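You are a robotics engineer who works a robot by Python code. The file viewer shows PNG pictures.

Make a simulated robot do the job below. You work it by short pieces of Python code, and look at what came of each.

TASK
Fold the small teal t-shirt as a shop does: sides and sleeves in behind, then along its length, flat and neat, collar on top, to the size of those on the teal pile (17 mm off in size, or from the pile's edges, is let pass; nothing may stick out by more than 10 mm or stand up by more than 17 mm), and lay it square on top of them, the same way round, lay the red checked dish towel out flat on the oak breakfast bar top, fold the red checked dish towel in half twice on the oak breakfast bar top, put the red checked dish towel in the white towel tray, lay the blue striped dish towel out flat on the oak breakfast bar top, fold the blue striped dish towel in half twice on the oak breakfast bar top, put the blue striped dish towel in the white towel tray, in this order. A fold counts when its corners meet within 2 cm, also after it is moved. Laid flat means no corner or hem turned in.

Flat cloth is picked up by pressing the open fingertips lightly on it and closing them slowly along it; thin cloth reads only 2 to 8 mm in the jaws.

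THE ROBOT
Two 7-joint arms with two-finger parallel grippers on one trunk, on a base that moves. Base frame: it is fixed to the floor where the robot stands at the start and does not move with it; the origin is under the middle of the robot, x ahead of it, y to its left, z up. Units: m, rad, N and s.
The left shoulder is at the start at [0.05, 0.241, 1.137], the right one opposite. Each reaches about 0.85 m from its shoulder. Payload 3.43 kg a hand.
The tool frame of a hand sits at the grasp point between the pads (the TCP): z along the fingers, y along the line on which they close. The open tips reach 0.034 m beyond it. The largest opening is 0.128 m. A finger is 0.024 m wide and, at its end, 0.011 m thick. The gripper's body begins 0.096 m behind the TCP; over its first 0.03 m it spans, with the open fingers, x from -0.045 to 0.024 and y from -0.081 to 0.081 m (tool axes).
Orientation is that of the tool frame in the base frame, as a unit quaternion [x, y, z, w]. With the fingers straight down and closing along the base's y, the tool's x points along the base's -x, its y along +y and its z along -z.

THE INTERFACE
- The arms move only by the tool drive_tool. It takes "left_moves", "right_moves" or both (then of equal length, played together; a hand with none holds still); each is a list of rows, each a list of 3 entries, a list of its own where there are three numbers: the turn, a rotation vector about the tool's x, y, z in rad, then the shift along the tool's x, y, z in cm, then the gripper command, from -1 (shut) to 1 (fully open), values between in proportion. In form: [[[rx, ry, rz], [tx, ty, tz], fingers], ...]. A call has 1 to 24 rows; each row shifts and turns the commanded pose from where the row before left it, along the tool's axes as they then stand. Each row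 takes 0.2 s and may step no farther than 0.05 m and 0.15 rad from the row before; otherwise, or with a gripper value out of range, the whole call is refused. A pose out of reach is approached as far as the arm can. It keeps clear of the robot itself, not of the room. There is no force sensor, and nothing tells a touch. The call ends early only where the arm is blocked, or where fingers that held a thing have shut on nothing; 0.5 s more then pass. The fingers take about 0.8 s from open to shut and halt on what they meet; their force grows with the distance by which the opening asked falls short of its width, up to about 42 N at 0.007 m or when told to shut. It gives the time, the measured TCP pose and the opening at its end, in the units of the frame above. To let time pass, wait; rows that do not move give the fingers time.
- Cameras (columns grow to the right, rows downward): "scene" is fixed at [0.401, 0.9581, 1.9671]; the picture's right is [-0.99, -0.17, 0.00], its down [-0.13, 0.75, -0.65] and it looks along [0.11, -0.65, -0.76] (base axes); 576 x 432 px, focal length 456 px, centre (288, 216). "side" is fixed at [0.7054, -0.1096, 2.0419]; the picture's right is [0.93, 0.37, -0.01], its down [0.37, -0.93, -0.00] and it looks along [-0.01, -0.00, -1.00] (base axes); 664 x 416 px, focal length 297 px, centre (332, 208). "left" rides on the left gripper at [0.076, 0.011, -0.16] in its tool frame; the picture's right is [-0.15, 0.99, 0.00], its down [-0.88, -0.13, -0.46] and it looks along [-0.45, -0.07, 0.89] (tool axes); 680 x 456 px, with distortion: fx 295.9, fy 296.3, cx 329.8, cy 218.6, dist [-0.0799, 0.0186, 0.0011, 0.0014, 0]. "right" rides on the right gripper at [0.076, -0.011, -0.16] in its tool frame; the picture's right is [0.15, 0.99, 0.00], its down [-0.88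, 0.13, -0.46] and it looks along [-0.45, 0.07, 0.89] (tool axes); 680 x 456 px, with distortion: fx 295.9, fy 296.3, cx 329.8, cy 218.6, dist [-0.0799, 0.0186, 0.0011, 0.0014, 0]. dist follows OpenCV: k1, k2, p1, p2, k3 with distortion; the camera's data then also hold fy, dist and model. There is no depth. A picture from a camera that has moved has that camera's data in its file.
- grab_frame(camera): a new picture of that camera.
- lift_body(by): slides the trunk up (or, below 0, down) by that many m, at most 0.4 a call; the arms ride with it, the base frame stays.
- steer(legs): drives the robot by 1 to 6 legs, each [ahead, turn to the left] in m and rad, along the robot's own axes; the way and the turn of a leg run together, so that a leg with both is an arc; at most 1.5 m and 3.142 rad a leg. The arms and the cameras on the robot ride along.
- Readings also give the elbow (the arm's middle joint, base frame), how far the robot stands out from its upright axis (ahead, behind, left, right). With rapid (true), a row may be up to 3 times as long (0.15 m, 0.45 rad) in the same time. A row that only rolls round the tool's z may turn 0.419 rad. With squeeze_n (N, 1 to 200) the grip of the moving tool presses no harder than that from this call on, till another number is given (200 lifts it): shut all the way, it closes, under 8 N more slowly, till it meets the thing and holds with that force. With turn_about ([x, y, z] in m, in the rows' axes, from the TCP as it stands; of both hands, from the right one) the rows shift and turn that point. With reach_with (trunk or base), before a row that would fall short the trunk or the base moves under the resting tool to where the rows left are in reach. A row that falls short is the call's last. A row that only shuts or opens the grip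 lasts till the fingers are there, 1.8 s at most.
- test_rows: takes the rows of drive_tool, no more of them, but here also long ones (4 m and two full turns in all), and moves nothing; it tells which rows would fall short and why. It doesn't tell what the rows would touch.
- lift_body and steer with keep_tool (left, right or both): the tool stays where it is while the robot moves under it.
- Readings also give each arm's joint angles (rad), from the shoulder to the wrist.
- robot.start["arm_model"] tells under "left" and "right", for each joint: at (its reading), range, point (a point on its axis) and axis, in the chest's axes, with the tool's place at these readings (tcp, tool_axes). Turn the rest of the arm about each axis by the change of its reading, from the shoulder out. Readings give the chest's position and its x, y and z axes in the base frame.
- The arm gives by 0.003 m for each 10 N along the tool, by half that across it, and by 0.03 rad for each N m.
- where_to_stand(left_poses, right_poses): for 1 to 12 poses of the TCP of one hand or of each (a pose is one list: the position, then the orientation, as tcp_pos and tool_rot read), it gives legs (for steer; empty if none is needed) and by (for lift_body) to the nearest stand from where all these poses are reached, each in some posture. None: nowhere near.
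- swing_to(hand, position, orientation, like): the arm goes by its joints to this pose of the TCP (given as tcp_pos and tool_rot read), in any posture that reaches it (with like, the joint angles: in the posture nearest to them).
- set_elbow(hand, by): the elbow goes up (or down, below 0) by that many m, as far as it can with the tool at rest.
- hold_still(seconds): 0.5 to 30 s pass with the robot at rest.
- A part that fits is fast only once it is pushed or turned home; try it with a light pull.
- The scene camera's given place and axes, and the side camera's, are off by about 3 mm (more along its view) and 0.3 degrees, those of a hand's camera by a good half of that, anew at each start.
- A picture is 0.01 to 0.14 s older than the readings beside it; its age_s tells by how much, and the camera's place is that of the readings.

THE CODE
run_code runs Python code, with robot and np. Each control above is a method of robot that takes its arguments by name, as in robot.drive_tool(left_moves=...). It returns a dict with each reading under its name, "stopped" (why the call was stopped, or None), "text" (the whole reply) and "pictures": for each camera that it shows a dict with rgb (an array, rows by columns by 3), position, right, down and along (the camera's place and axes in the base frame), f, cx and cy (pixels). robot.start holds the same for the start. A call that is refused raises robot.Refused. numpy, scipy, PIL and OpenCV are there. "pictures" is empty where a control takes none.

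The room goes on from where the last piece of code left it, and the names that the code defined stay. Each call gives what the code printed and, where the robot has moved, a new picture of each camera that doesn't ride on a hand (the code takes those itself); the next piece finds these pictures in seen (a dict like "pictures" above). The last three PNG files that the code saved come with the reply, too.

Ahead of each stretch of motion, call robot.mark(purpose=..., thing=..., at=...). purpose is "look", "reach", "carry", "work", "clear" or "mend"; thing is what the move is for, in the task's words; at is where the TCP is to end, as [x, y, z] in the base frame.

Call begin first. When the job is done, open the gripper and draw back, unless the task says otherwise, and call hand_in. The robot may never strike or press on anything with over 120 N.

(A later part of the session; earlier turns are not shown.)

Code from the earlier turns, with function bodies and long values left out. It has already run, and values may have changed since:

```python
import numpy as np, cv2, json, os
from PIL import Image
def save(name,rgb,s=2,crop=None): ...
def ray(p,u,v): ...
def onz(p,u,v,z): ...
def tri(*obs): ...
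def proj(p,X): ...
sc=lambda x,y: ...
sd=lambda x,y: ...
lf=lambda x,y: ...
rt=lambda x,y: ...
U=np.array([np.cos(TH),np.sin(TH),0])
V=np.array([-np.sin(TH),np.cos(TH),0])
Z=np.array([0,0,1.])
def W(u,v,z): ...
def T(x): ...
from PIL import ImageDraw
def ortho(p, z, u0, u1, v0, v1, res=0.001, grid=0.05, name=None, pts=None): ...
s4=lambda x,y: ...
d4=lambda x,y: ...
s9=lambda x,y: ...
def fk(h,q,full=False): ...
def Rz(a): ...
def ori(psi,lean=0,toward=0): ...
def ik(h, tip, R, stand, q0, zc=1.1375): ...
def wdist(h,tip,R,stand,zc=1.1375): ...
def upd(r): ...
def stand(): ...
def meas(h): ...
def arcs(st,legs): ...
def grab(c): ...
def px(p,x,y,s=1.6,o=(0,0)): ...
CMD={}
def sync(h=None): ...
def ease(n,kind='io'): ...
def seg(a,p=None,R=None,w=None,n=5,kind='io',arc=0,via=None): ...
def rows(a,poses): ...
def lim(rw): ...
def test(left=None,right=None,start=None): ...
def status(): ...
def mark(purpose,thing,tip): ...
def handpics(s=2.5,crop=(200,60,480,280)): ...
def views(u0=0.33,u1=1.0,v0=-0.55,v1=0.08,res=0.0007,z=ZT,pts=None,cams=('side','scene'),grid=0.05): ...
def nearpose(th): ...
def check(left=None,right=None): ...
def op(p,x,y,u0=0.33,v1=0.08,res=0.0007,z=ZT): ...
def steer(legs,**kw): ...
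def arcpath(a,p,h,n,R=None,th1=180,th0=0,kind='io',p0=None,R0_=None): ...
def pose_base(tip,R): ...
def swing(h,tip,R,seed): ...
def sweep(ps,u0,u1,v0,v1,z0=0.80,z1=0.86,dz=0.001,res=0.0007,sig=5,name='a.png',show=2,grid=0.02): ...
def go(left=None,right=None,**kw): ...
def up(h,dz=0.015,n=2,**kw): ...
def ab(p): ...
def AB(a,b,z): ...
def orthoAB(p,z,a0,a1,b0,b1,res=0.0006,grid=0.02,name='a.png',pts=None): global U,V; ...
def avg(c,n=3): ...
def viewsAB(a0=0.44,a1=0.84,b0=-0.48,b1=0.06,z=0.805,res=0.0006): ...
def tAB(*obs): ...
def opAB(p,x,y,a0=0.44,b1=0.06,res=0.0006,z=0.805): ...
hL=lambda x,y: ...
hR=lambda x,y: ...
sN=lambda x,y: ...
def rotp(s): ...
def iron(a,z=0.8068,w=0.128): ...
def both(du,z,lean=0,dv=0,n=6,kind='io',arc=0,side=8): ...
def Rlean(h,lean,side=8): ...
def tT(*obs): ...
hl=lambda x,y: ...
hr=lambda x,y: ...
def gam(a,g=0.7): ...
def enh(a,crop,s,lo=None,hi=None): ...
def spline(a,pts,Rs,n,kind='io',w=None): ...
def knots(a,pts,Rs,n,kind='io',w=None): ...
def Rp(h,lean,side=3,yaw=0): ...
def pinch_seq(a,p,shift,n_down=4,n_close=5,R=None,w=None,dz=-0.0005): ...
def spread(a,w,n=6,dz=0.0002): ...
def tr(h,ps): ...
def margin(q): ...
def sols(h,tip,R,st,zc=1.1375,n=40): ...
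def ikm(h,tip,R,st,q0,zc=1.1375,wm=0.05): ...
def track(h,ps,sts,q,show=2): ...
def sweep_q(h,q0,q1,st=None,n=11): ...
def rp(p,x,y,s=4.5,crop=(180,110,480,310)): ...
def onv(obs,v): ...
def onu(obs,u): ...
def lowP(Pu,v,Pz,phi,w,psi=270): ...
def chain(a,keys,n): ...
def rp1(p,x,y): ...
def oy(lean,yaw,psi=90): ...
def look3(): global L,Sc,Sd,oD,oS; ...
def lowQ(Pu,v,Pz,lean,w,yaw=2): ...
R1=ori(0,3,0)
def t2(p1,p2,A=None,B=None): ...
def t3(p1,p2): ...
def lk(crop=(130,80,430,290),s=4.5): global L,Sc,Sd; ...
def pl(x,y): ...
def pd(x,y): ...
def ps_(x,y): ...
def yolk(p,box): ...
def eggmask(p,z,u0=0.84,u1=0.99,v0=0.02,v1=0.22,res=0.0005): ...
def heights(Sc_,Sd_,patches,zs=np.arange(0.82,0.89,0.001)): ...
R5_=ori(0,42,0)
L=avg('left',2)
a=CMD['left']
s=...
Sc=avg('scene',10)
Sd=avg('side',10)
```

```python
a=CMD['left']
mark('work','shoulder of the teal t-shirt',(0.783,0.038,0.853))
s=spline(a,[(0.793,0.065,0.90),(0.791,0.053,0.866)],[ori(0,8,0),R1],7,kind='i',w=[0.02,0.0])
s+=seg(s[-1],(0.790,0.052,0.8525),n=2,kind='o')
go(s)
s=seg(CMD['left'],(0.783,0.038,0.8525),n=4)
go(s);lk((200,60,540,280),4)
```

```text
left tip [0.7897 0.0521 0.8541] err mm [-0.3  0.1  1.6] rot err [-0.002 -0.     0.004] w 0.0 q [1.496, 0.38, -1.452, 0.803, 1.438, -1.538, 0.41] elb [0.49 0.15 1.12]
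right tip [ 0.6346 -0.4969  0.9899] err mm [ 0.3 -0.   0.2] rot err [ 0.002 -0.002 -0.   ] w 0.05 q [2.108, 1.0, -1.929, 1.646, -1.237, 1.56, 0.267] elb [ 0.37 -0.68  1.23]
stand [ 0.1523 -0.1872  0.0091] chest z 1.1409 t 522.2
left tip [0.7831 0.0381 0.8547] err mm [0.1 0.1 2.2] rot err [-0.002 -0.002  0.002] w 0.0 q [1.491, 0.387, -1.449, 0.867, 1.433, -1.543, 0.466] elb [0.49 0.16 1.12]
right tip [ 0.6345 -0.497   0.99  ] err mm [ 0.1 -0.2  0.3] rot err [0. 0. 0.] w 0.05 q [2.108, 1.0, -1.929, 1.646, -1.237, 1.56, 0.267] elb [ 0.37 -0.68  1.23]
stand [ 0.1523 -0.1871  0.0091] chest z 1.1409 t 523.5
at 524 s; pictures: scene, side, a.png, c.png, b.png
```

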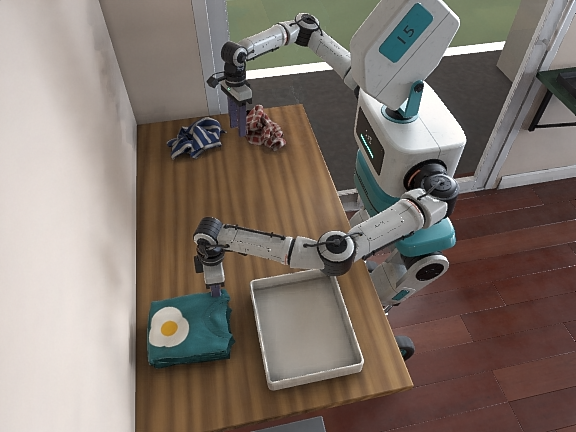

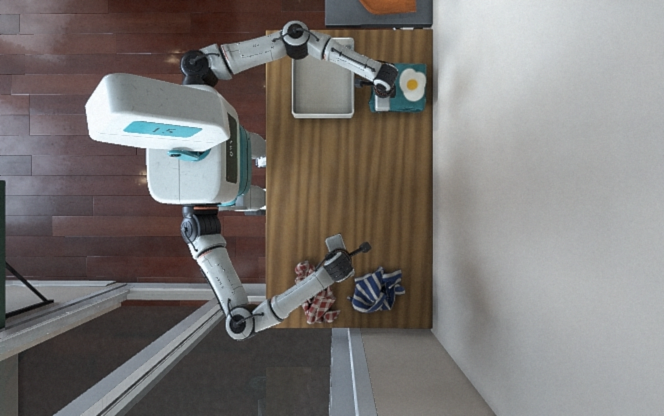

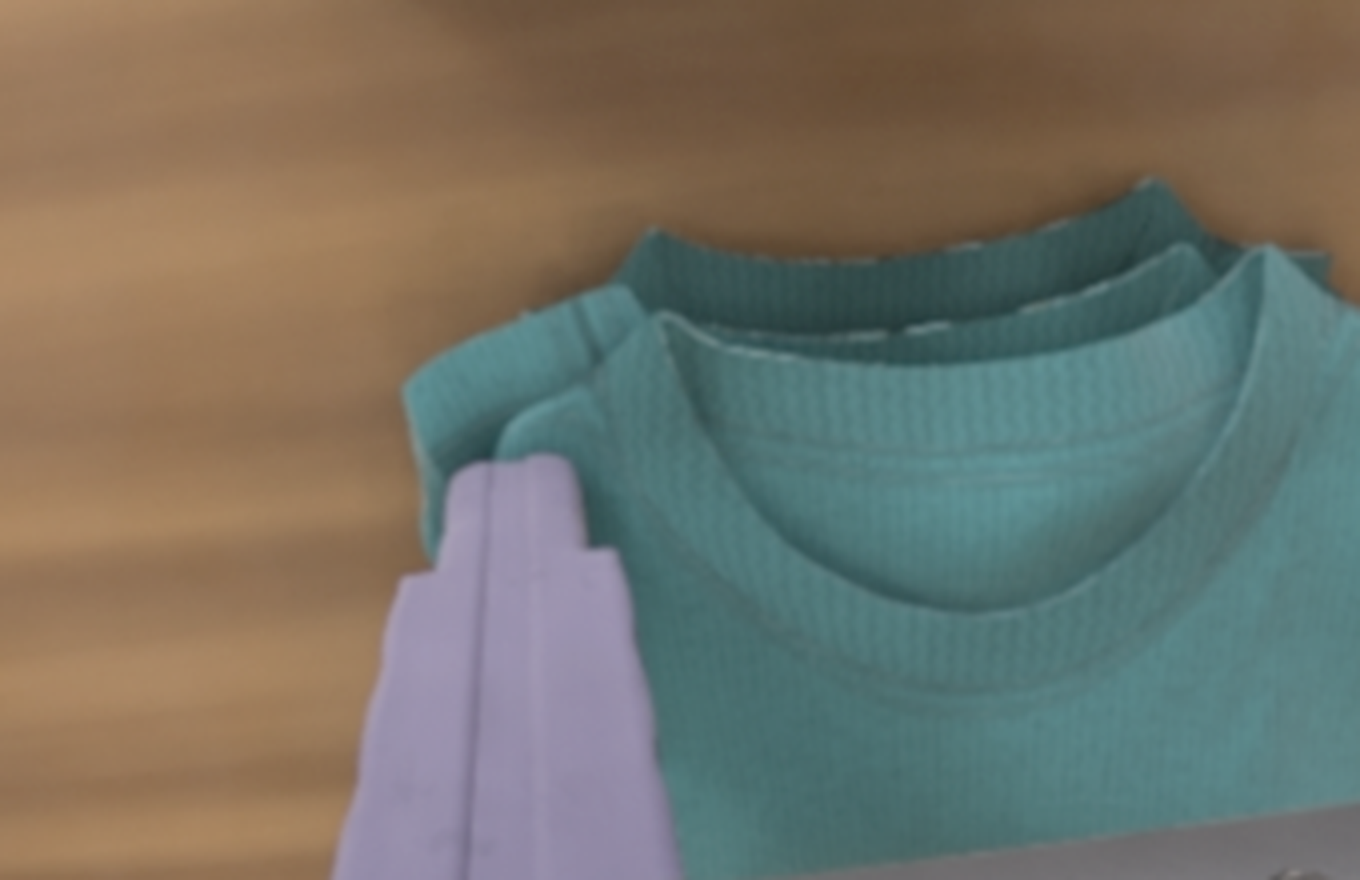

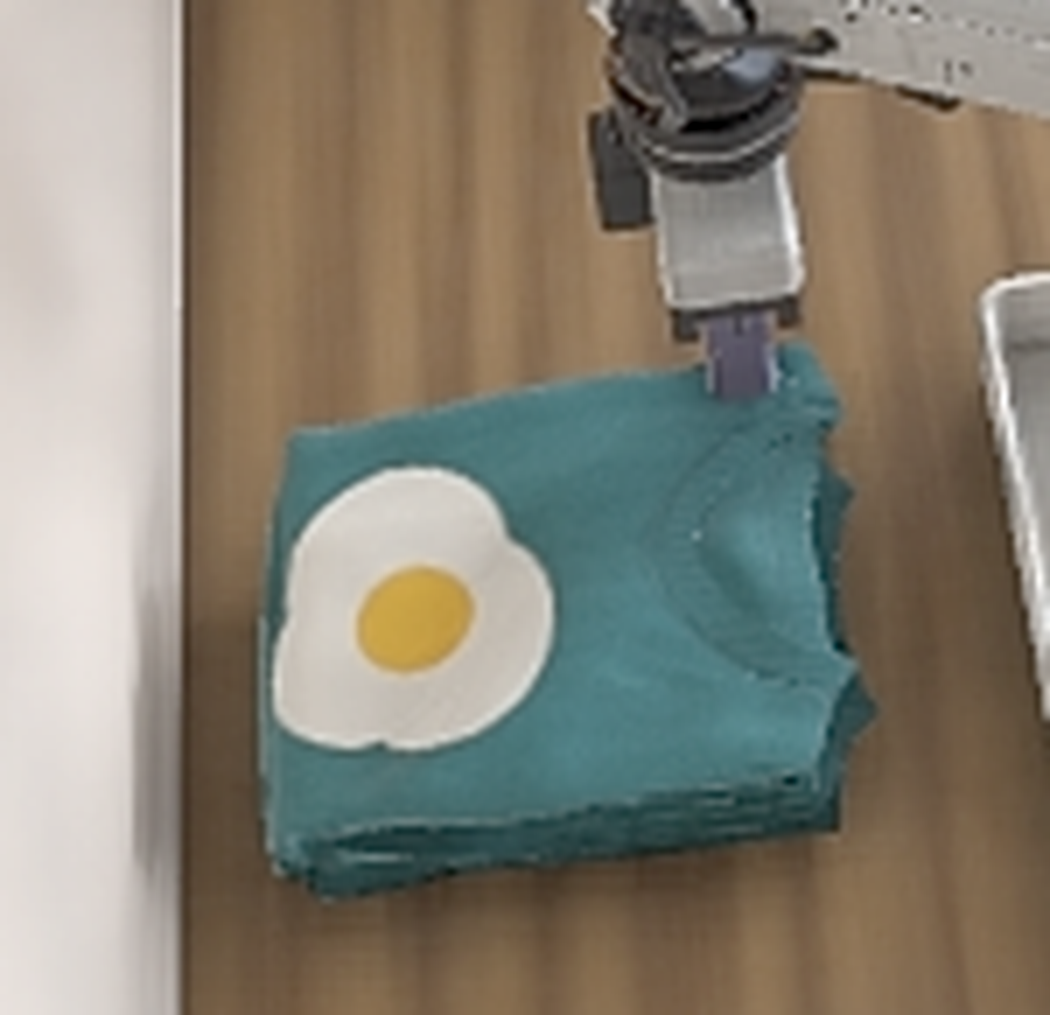

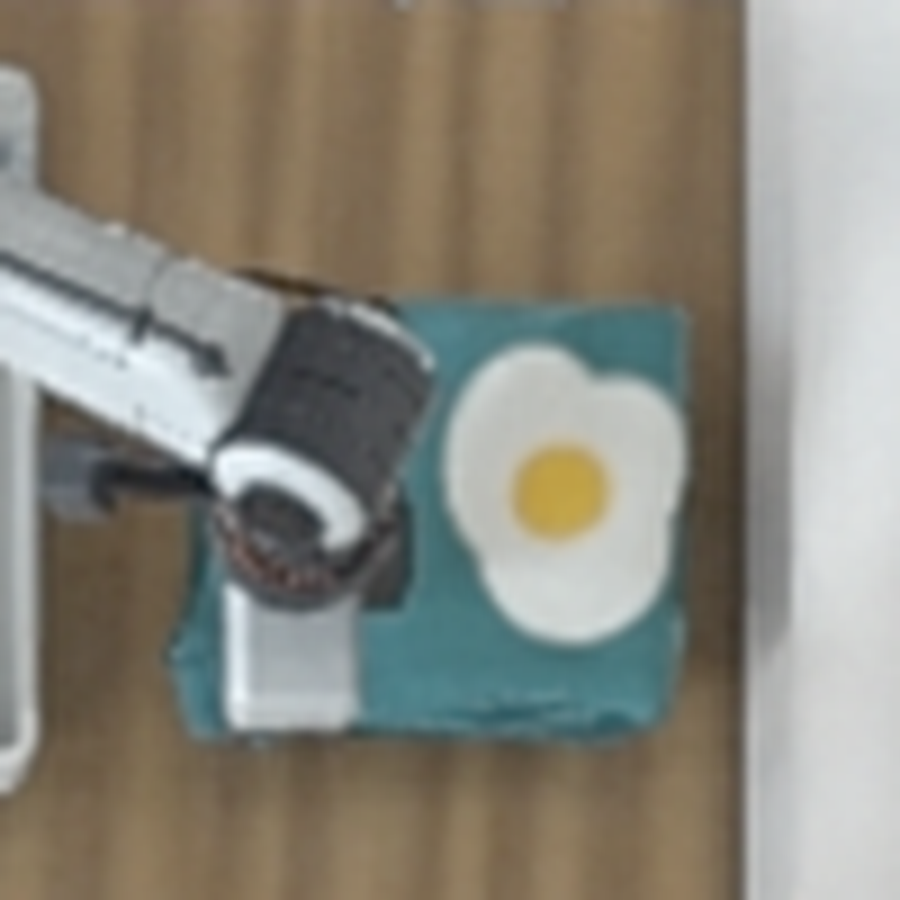

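```python
a=CMD['left']
s=seg(a,(0.783,0.038,0.849),n=1,kind='l')
s+=seg(s[-1],(0.783,0.038,0.8488),n=1,kind='l')
mark('clear','teal t-shirt',(0.77,0.05,0.96))
s+=spline(s[-1],[(0.783,0.038,0.875),(0.78,0.04,0.92),(0.775,0.05,0.96)],[R1,ori(0,10,0),ori(0,20,0)],8,w=[0.0,0.05,0.11])
go(s);lk((220,20,560,260),4)
ortho(dict(L,rgb=gam(L['rgb'])),0.86,0.70,1.02,-0.03,0.26,0.0003,0.02,name='a.png')
```

```text
left tip [0.7749 0.0507 0.9624] err mm [-0.1  0.7  2.4] rot err [ 0.001 -0.001 -0.005] w 0.1096 q [1.663, 0.674, -1.459, 1.412, 1.384, -1.485, 0.719] elb [0.45 0.23 1.16]
right tip [ 0.6346 -0.4969  0.9901] err mm [ 0.3 -0.   0.4] rot err [ 0.002 -0.002 -0.   ] w 0.05 q [2.115, 0.997, -1.925, 1.639, -1.232, 1.571, 0.267] elb [ 0.37 -0.68  1.23]
stand [ 0.1523 -0.1871  0.0091] chest z 1.1359 t 525.9
at 526 s; pictures: scene, side, c.png, b.png, a.png
```

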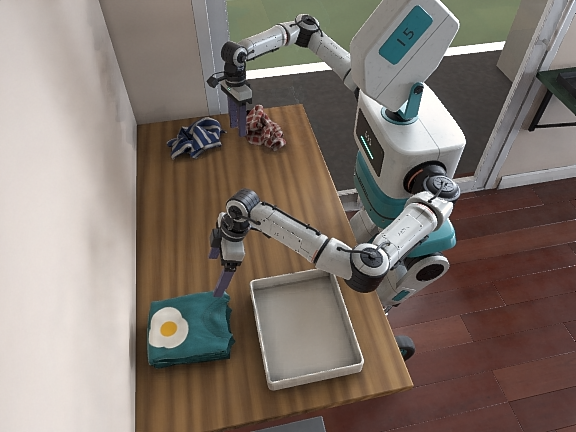

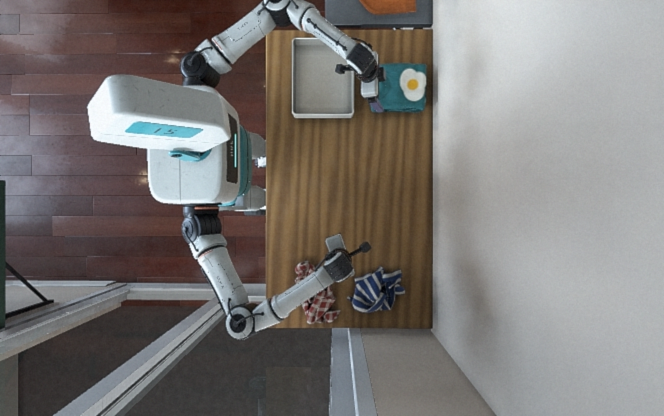

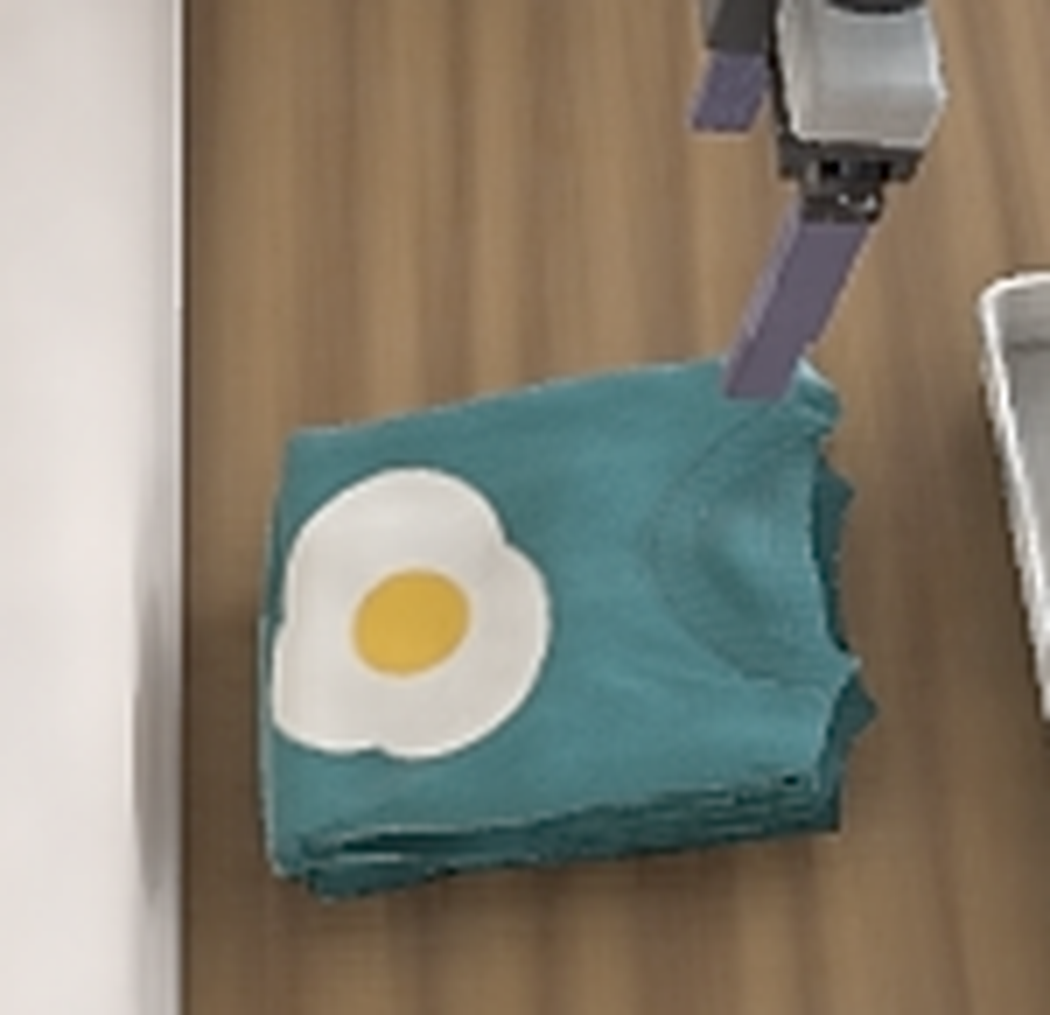

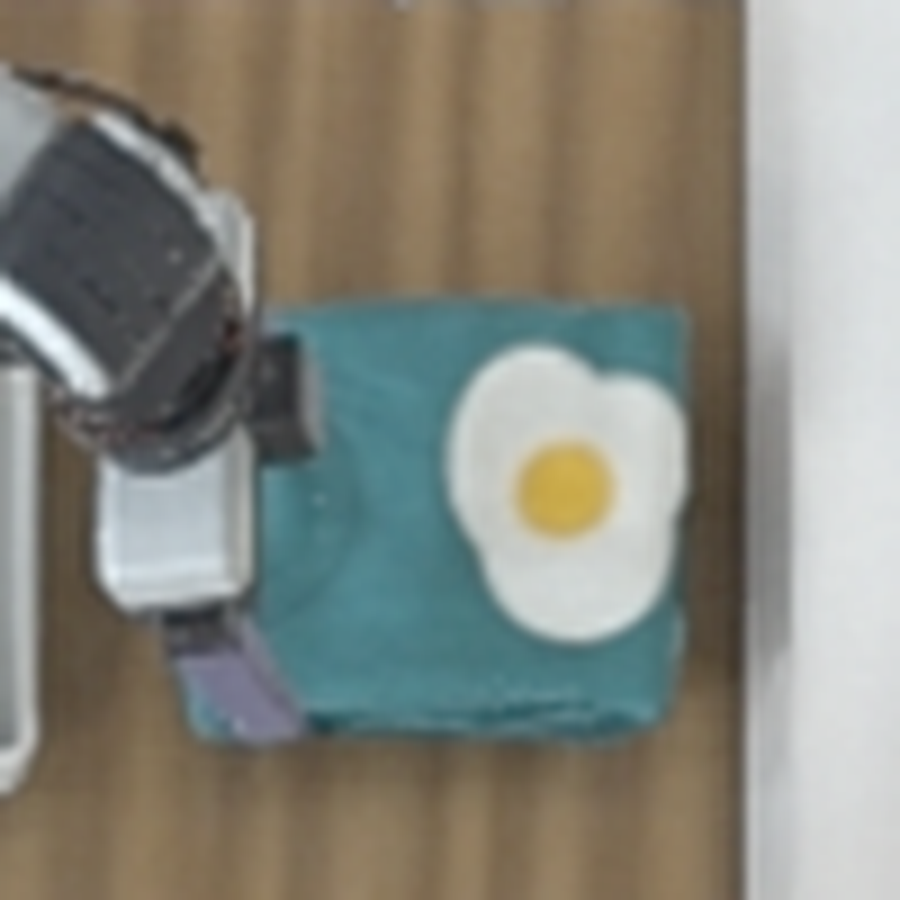

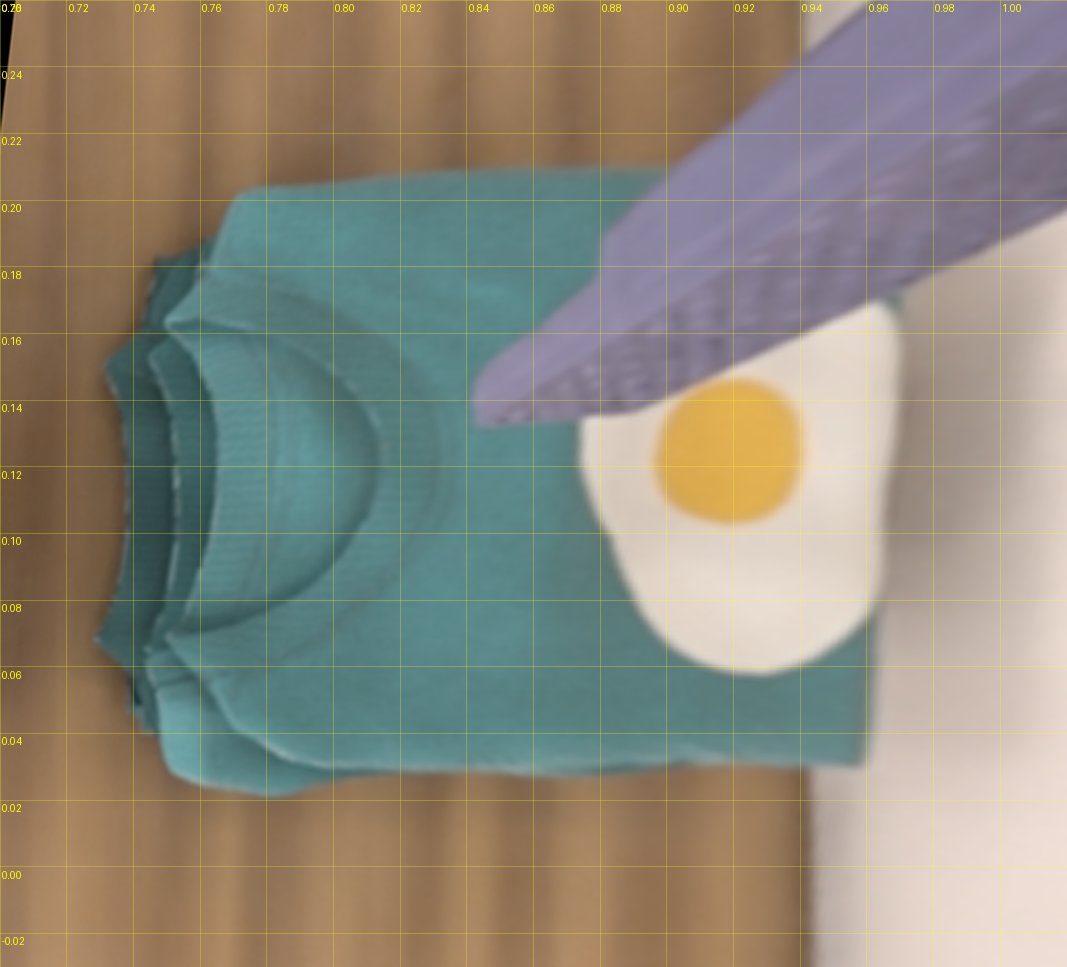

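```python
a=CMD['left']
R6_=ori(0,43,36)
print(R6_.round(2))
mark('reach','side of the teal t-shirt near its fold',(0.915,0.03,0.885))
s=spline(a,[(0.85,0.035,0.925),(0.912,0.022,0.888)],[ori(0,32,20),R6_],8,w=[0.06,0.032])
print(check(s+seg(s[-1],(0.935,0.04,0.85),n=3),None))
go(s);lk((200,60,540,280),4)
```

```text
[[-0.82 -0.13  0.55]
 [ 0.13  0.91  0.4 ]
 [-0.55  0.4  -0.73]]
every row is in reach
left tip [0.9119 0.0219 0.8897] err mm [-0.1 -0.1  1.7] rot err [ 0.004 -0.002  0.003] w 0.0317 q [1.524, 0.105, -1.682, 0.735, 0.878, -1.271, 0.785] elb [0.51 0.07 1.12]
right tip [ 0.6347 -0.4972  0.9898] err mm [ 0.3 -0.3  0.1] rot err [0. 0. 0.] w 0.05 q [2.115, 0.997, -1.925, 1.639, -1.234, 1.571, 0.267] elb [ 0.37 -0.68  1.23]
stand [ 0.1523 -0.1872  0.0091] chest z 1.1359 t 527.9
at 528 s; pictures: scene, side, a.png, c.png, b.png
```

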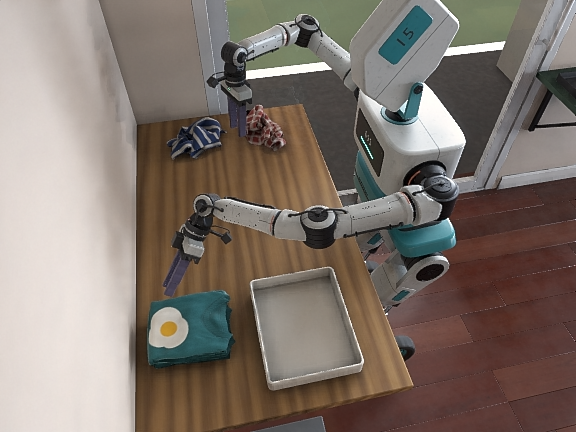

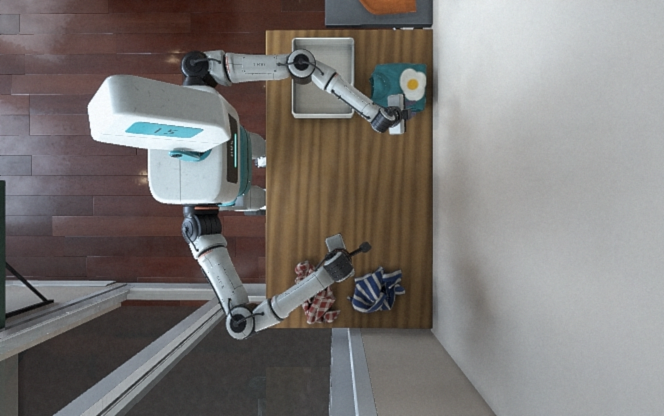

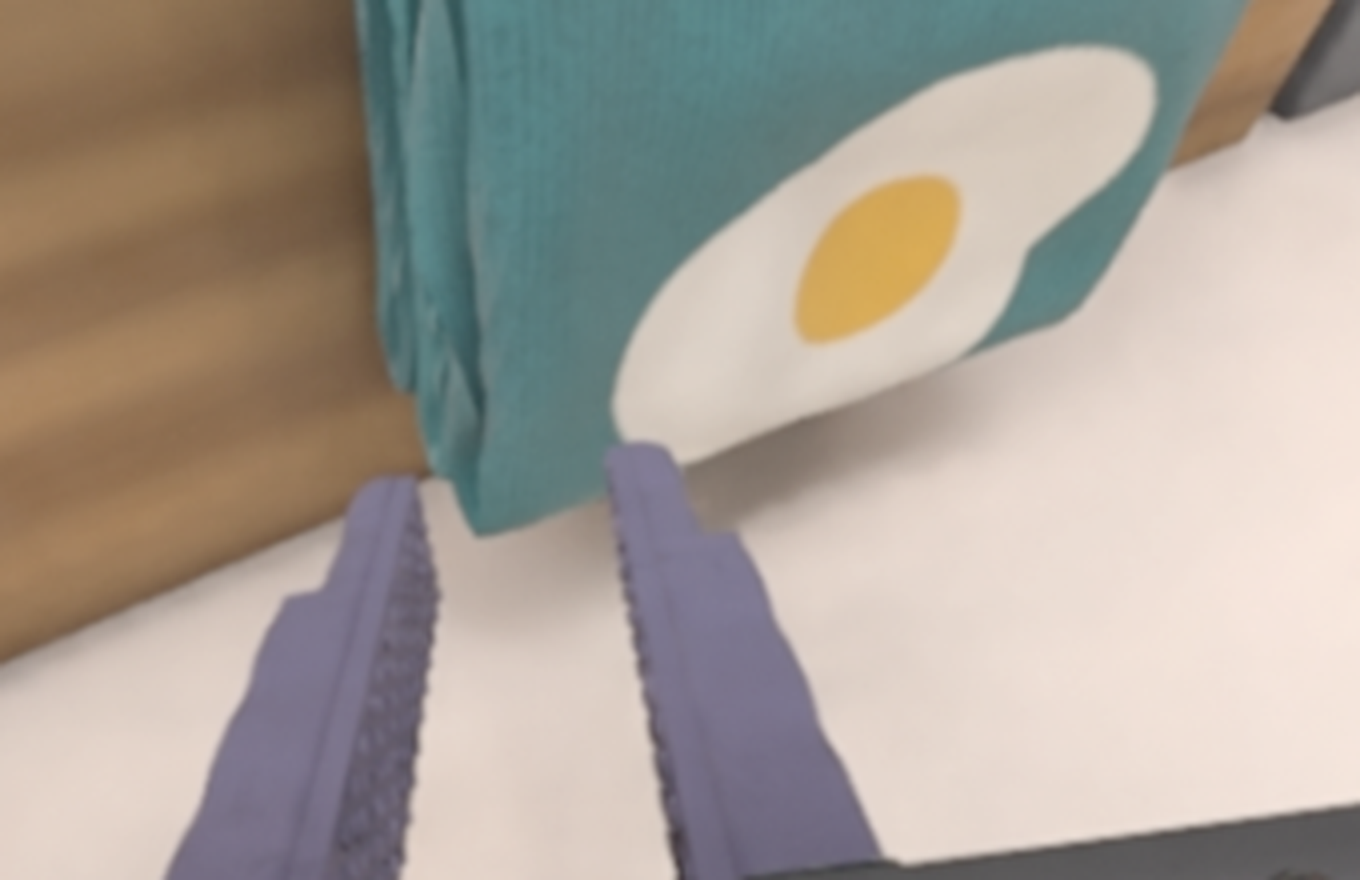

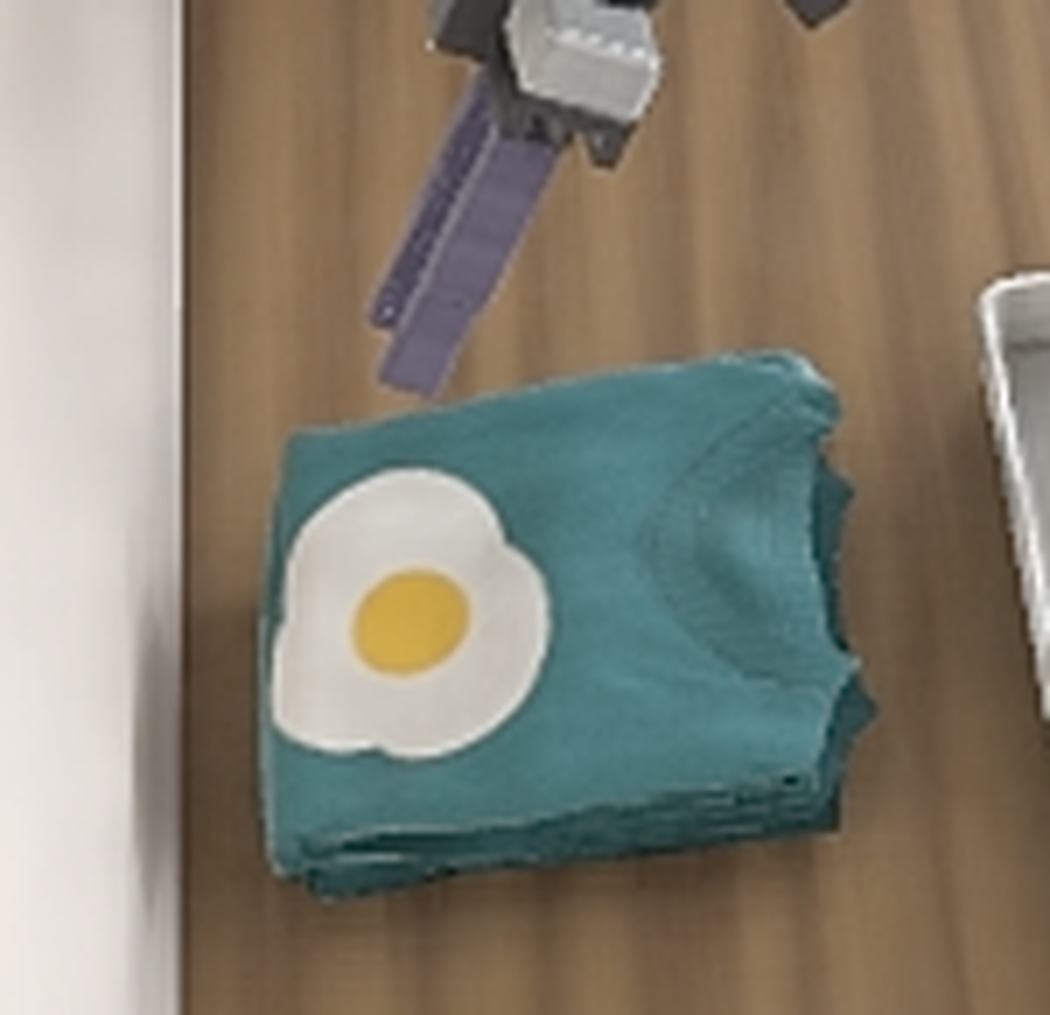

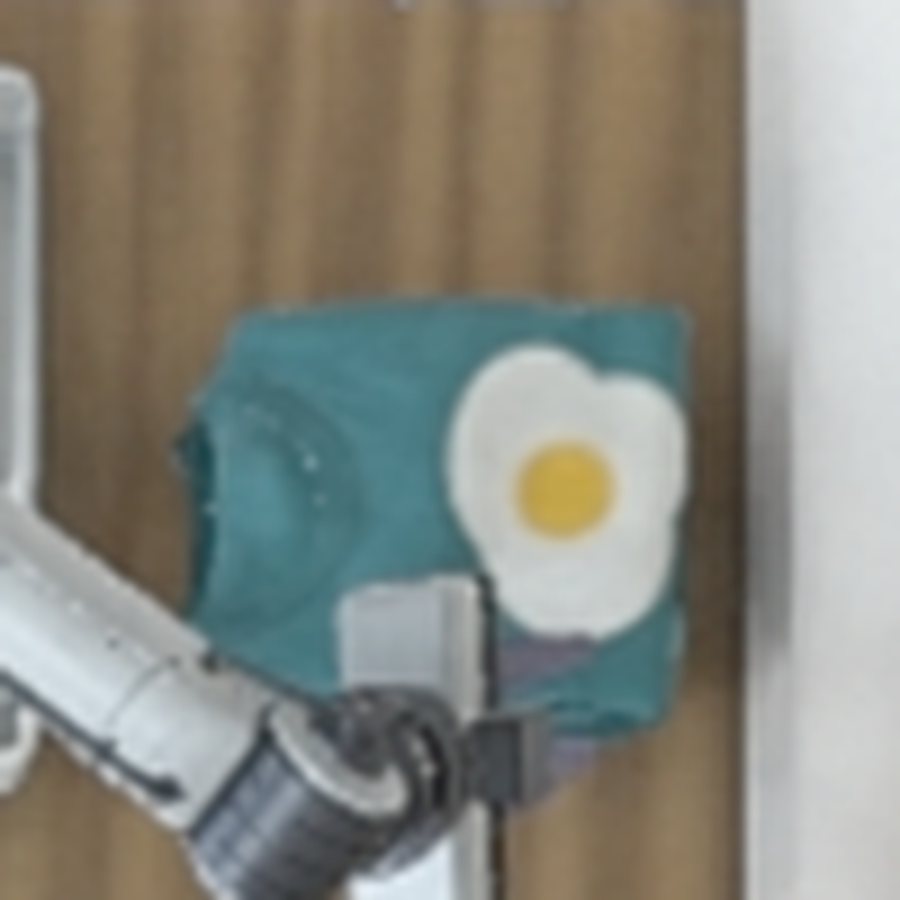

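```python
def sideview(p,v,u0=0.74,u1=1.0,z0=0.79,z1=0.90,res=0.0002,name='a.png',g=0.01):
    us=np.arange(u0,u1,res);zs=np.arange(z1,z0,-res);uu,zz=np.meshgrid(us,zs)
    X=uu[...,None]*U+v*V+zz[...,None]*Z
    uv=proj(p,X).astype(np.float32)
    im=cv2.remap(np.ascontiguousarray(p['rgb']),uv[...,0],uv[...,1],cv2.INTER_CUBIC)
    I=Image.fromarray(im);d=ImageDraw.Draw(I,'RGBA')
    for u in np.arange(np.ceil(u0/0.02)*0.02,u1,0.02):
        x=(u-u0)/res;d.line([(x,0),(x,I.size[1])],fill=(255,255,0,50));d.text((x+2,2),'%.2f'%u,fill=(255,255,0,255))
    for z in np.arange(np.ceil(z0/g)*g,z1,g):
        y=(z1-z)/res;d.line([(0,y),(I.size[0],y)],fill=(255,255,0,50));d.text((2,y+2),'%.2f'%z,fill=(255,255,0,255))
    I.save(name)
L=avg('left',12)
print(T(np.array(L['position'])))
Le=dict(L,rgb=np.clip((L['rgb'].astype(float)-20)*1.9,0,255).astype(np.uint8))
sideview(Le,0.030)
save('b.png',Le['rgb'],5,(240,0,400,210))
```

```text
[ 0.7409 -0.0369  0.9938]
at 528 s; pictures: a.png, b.png
```

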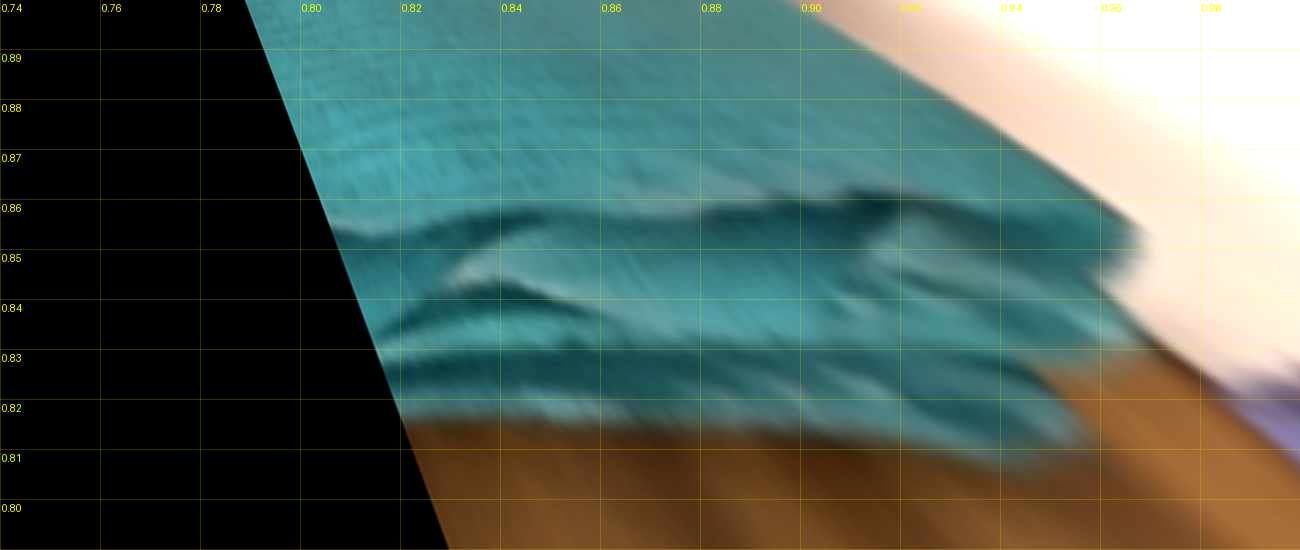

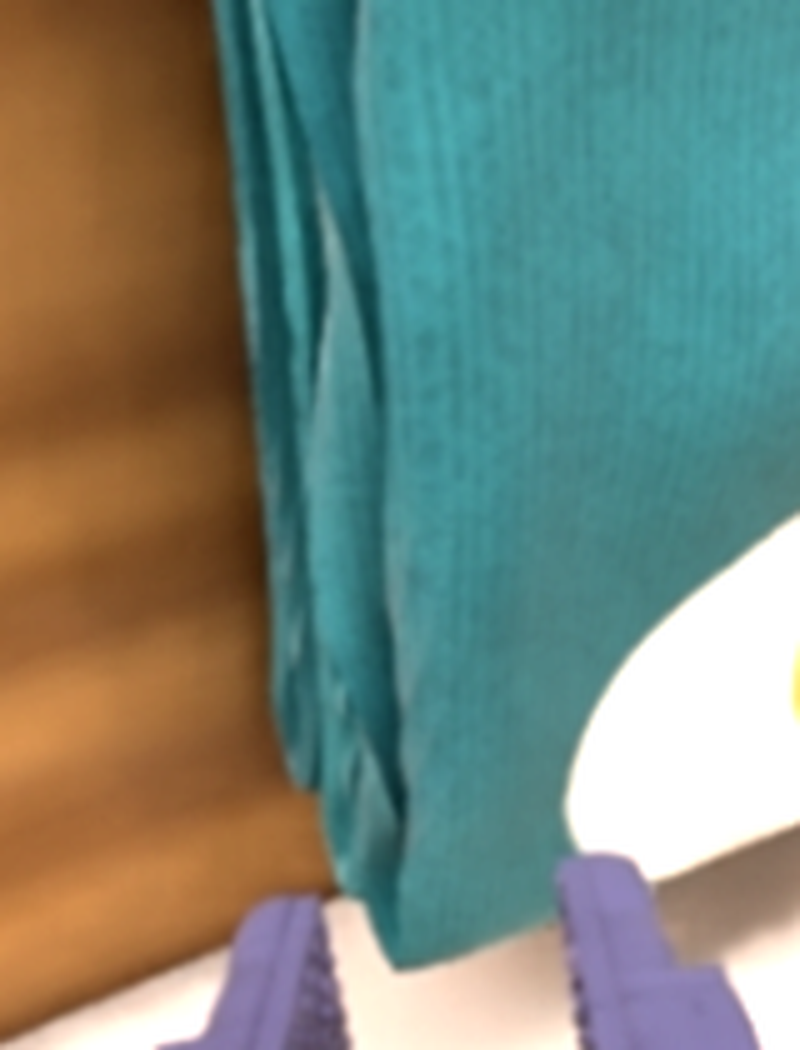

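```python
a=CMD['left']
mark('work','side of the teal t-shirt near its fold',(0.926,0.041,0.86))
s=spline(a,[(0.911,0.025,0.866),(0.914,0.031,0.8505)],[R6_,R6_],4,w=[0.031,0.030])
s+=seg(s[-1],(0.912,0.042,0.855),w=0.0,n=5,kind='l')
s+=[(s[-1][0]+[0,0,0.0003],R6_,0.0),(s[-1][0]+[0,0,0.0006],R6_,0.0)]
s+=seg(s[-1],(0.914,0.042,0.863),n=2)
go(s);lk((200,0,540,220),4)
```

```text
left tip [0.914  0.0426 0.8655] err mm [-0.   0.6  2.5] rot err [ 0.002 -0.002  0.   ] w 0.003 q [1.492, 0.141, -1.719, 0.737, 0.88, -1.208, 0.792] elb [0.51 0.08 1.11]
right tip [ 0.6346 -0.4968  0.9901] err mm [0.2 0.  0.4] rot err [ 0.002 -0.002 -0.   ] w 0.05 q [2.114, 0.997, -1.927, 1.641, -1.234, 1.567, 0.267] elb [ 0.37 -0.68  1.23]
stand [ 0.1523 -0.1871  0.0091] chest z 1.1375 t 531.2
at 531 s; pictures: scene, side, a.png, c.png, b.png
```

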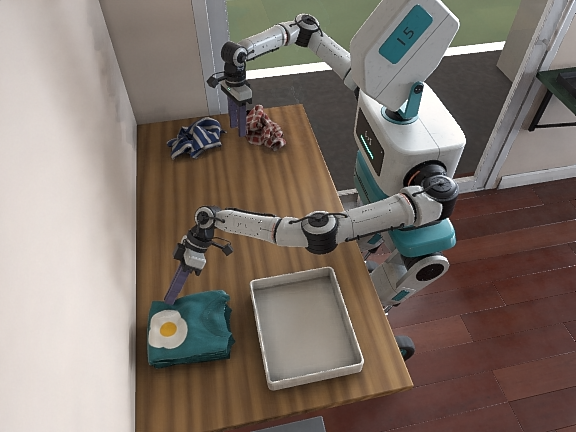

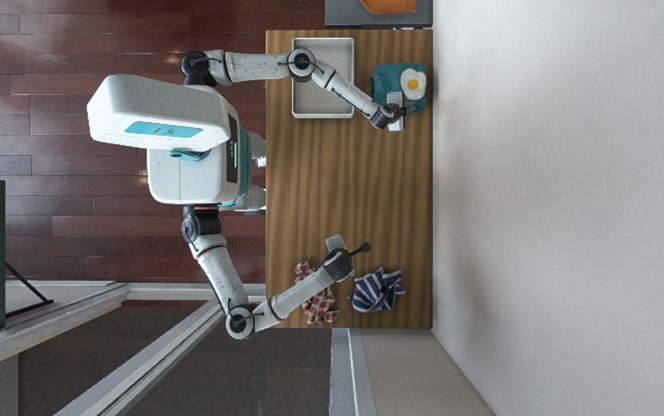

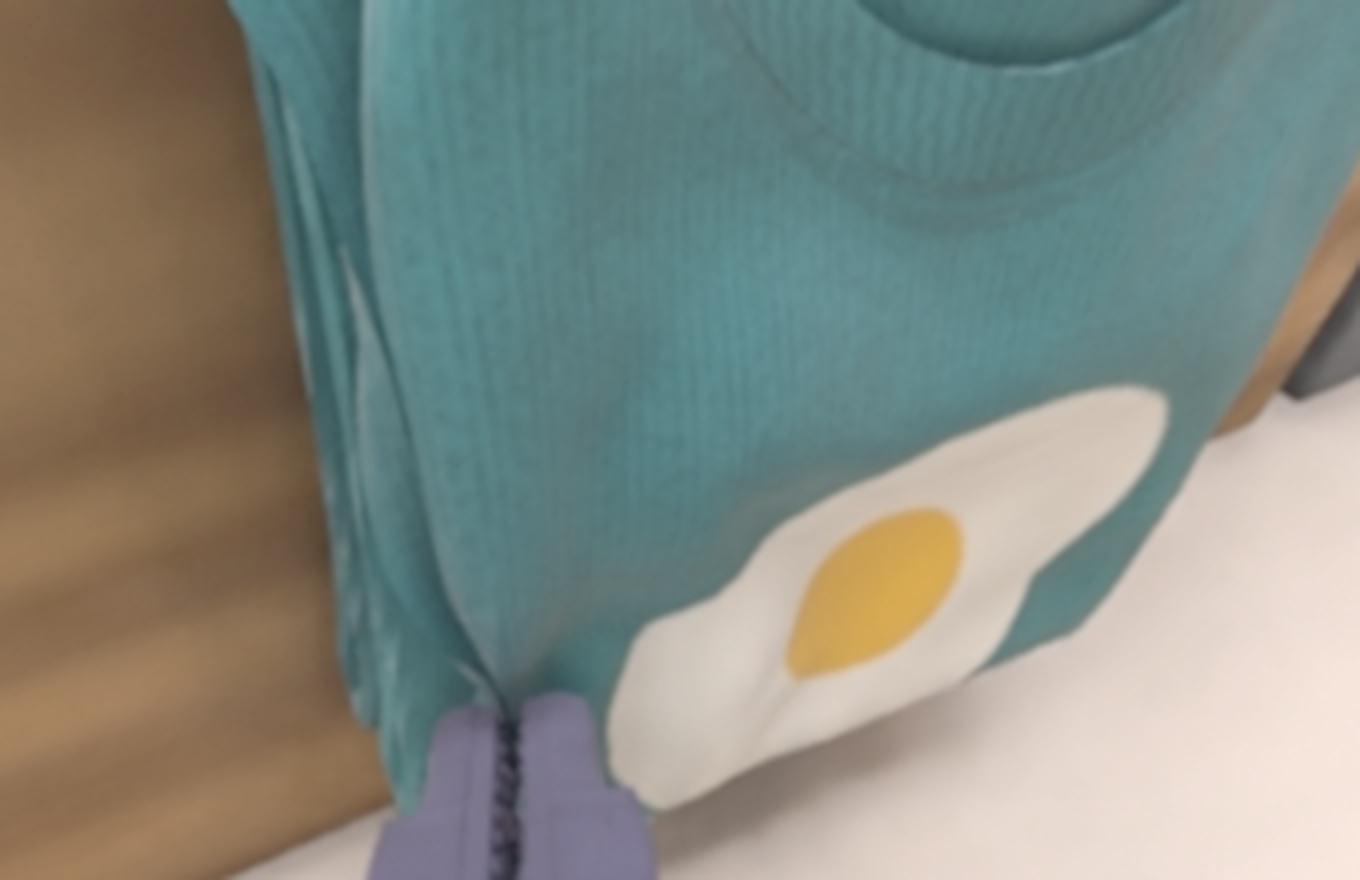

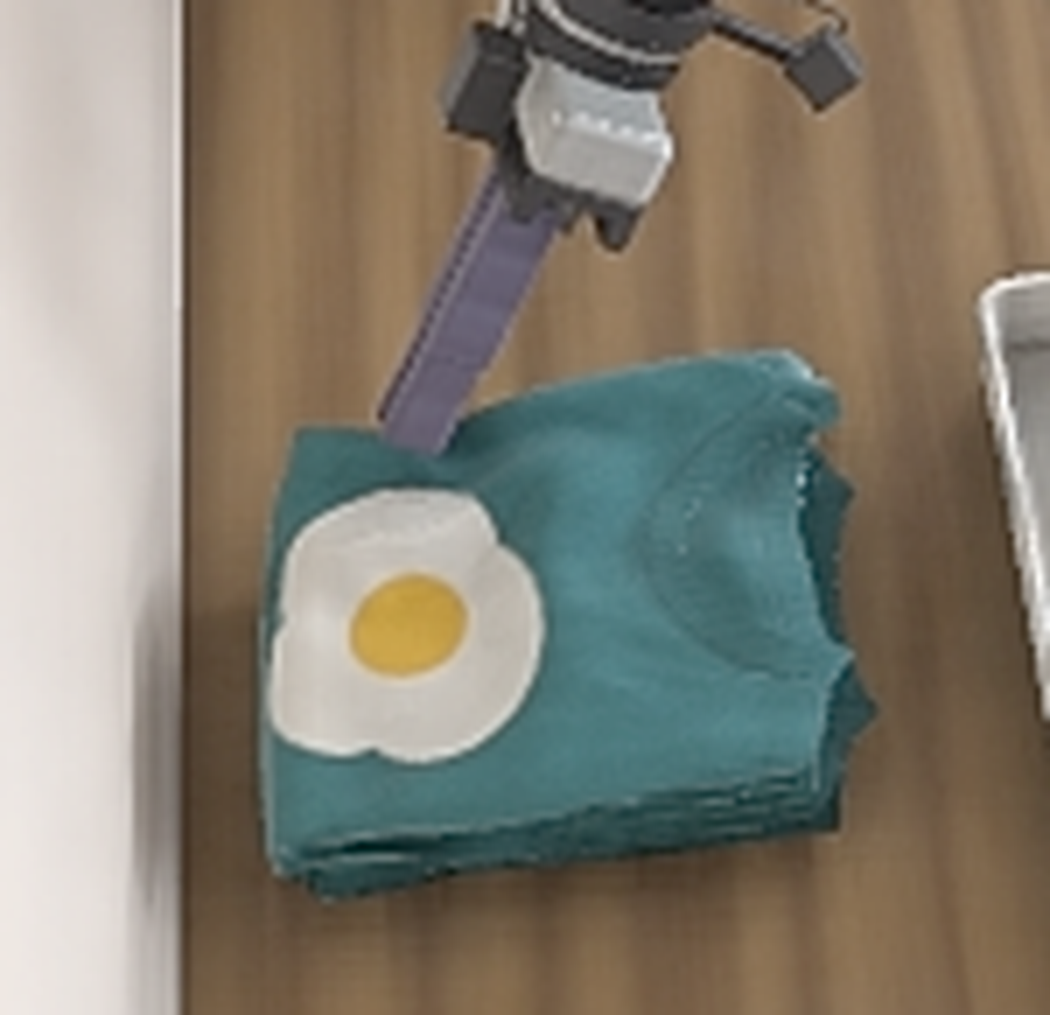

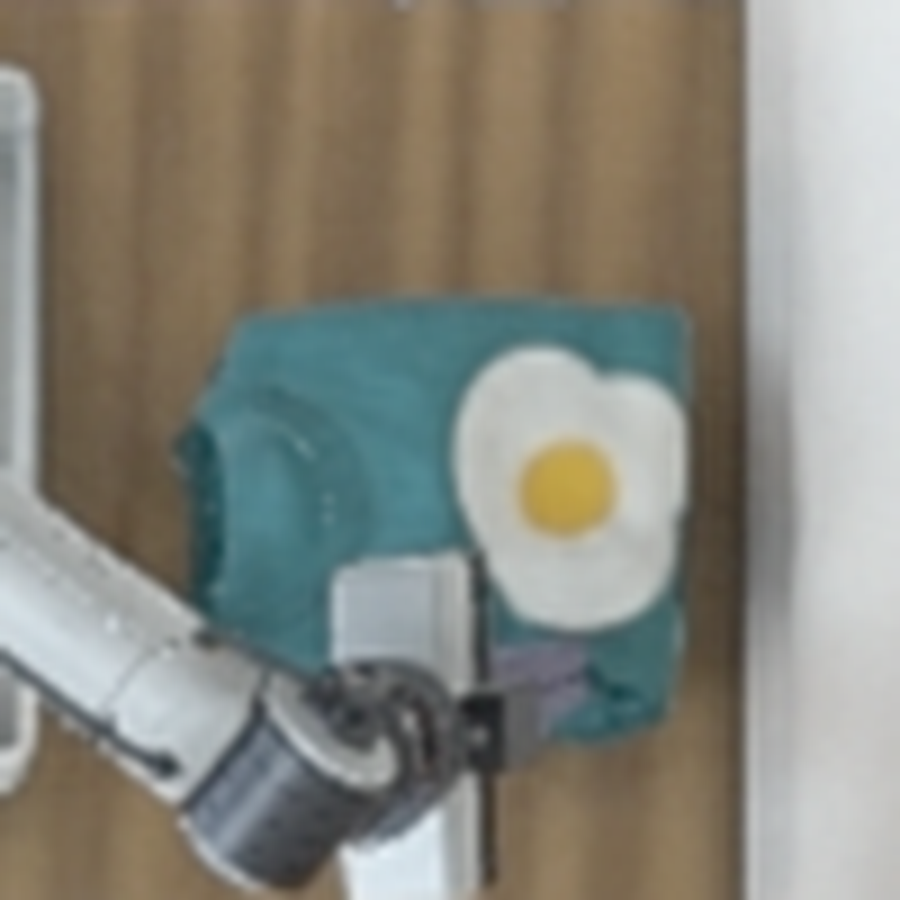

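```python
La_=L;Sca=Sc
a=CMD['left']
s=seg(a,(0.922,0.039,0.864),n=3)
go(s);lk((200,0,540,220),4)
A=np.hstack([gam(Sca['rgb'][280:330,200:245]),gam(Sc['rgb'][280:330,200:245])]);save('b.png',A,14)
```

```text
left tip [0.922  0.0391 0.8665] err mm [-0.   0.1  2.5] rot err [ 0.001 -0.002 -0.002] w 0.003 q [1.485, 0.091, -1.707, 0.637, 0.892, -1.182, 0.747] elb [0.51 0.07 1.11]
right tip [ 0.6345 -0.4969  0.99  ] err mm [ 0.1 -0.1  0.3] rot err [ 0.002 -0.002 -0.   ] w 0.05 q [2.114, 0.997, -1.927, 1.641, -1.234, 1.567, 0.267] elb [ 0.37 -0.68  1.23]
stand [ 0.1523 -0.1871  0.0091] chest z 1.1375 t 532.1
at 538 s; pictures: scene, side, a.png, c.png, b.png
```

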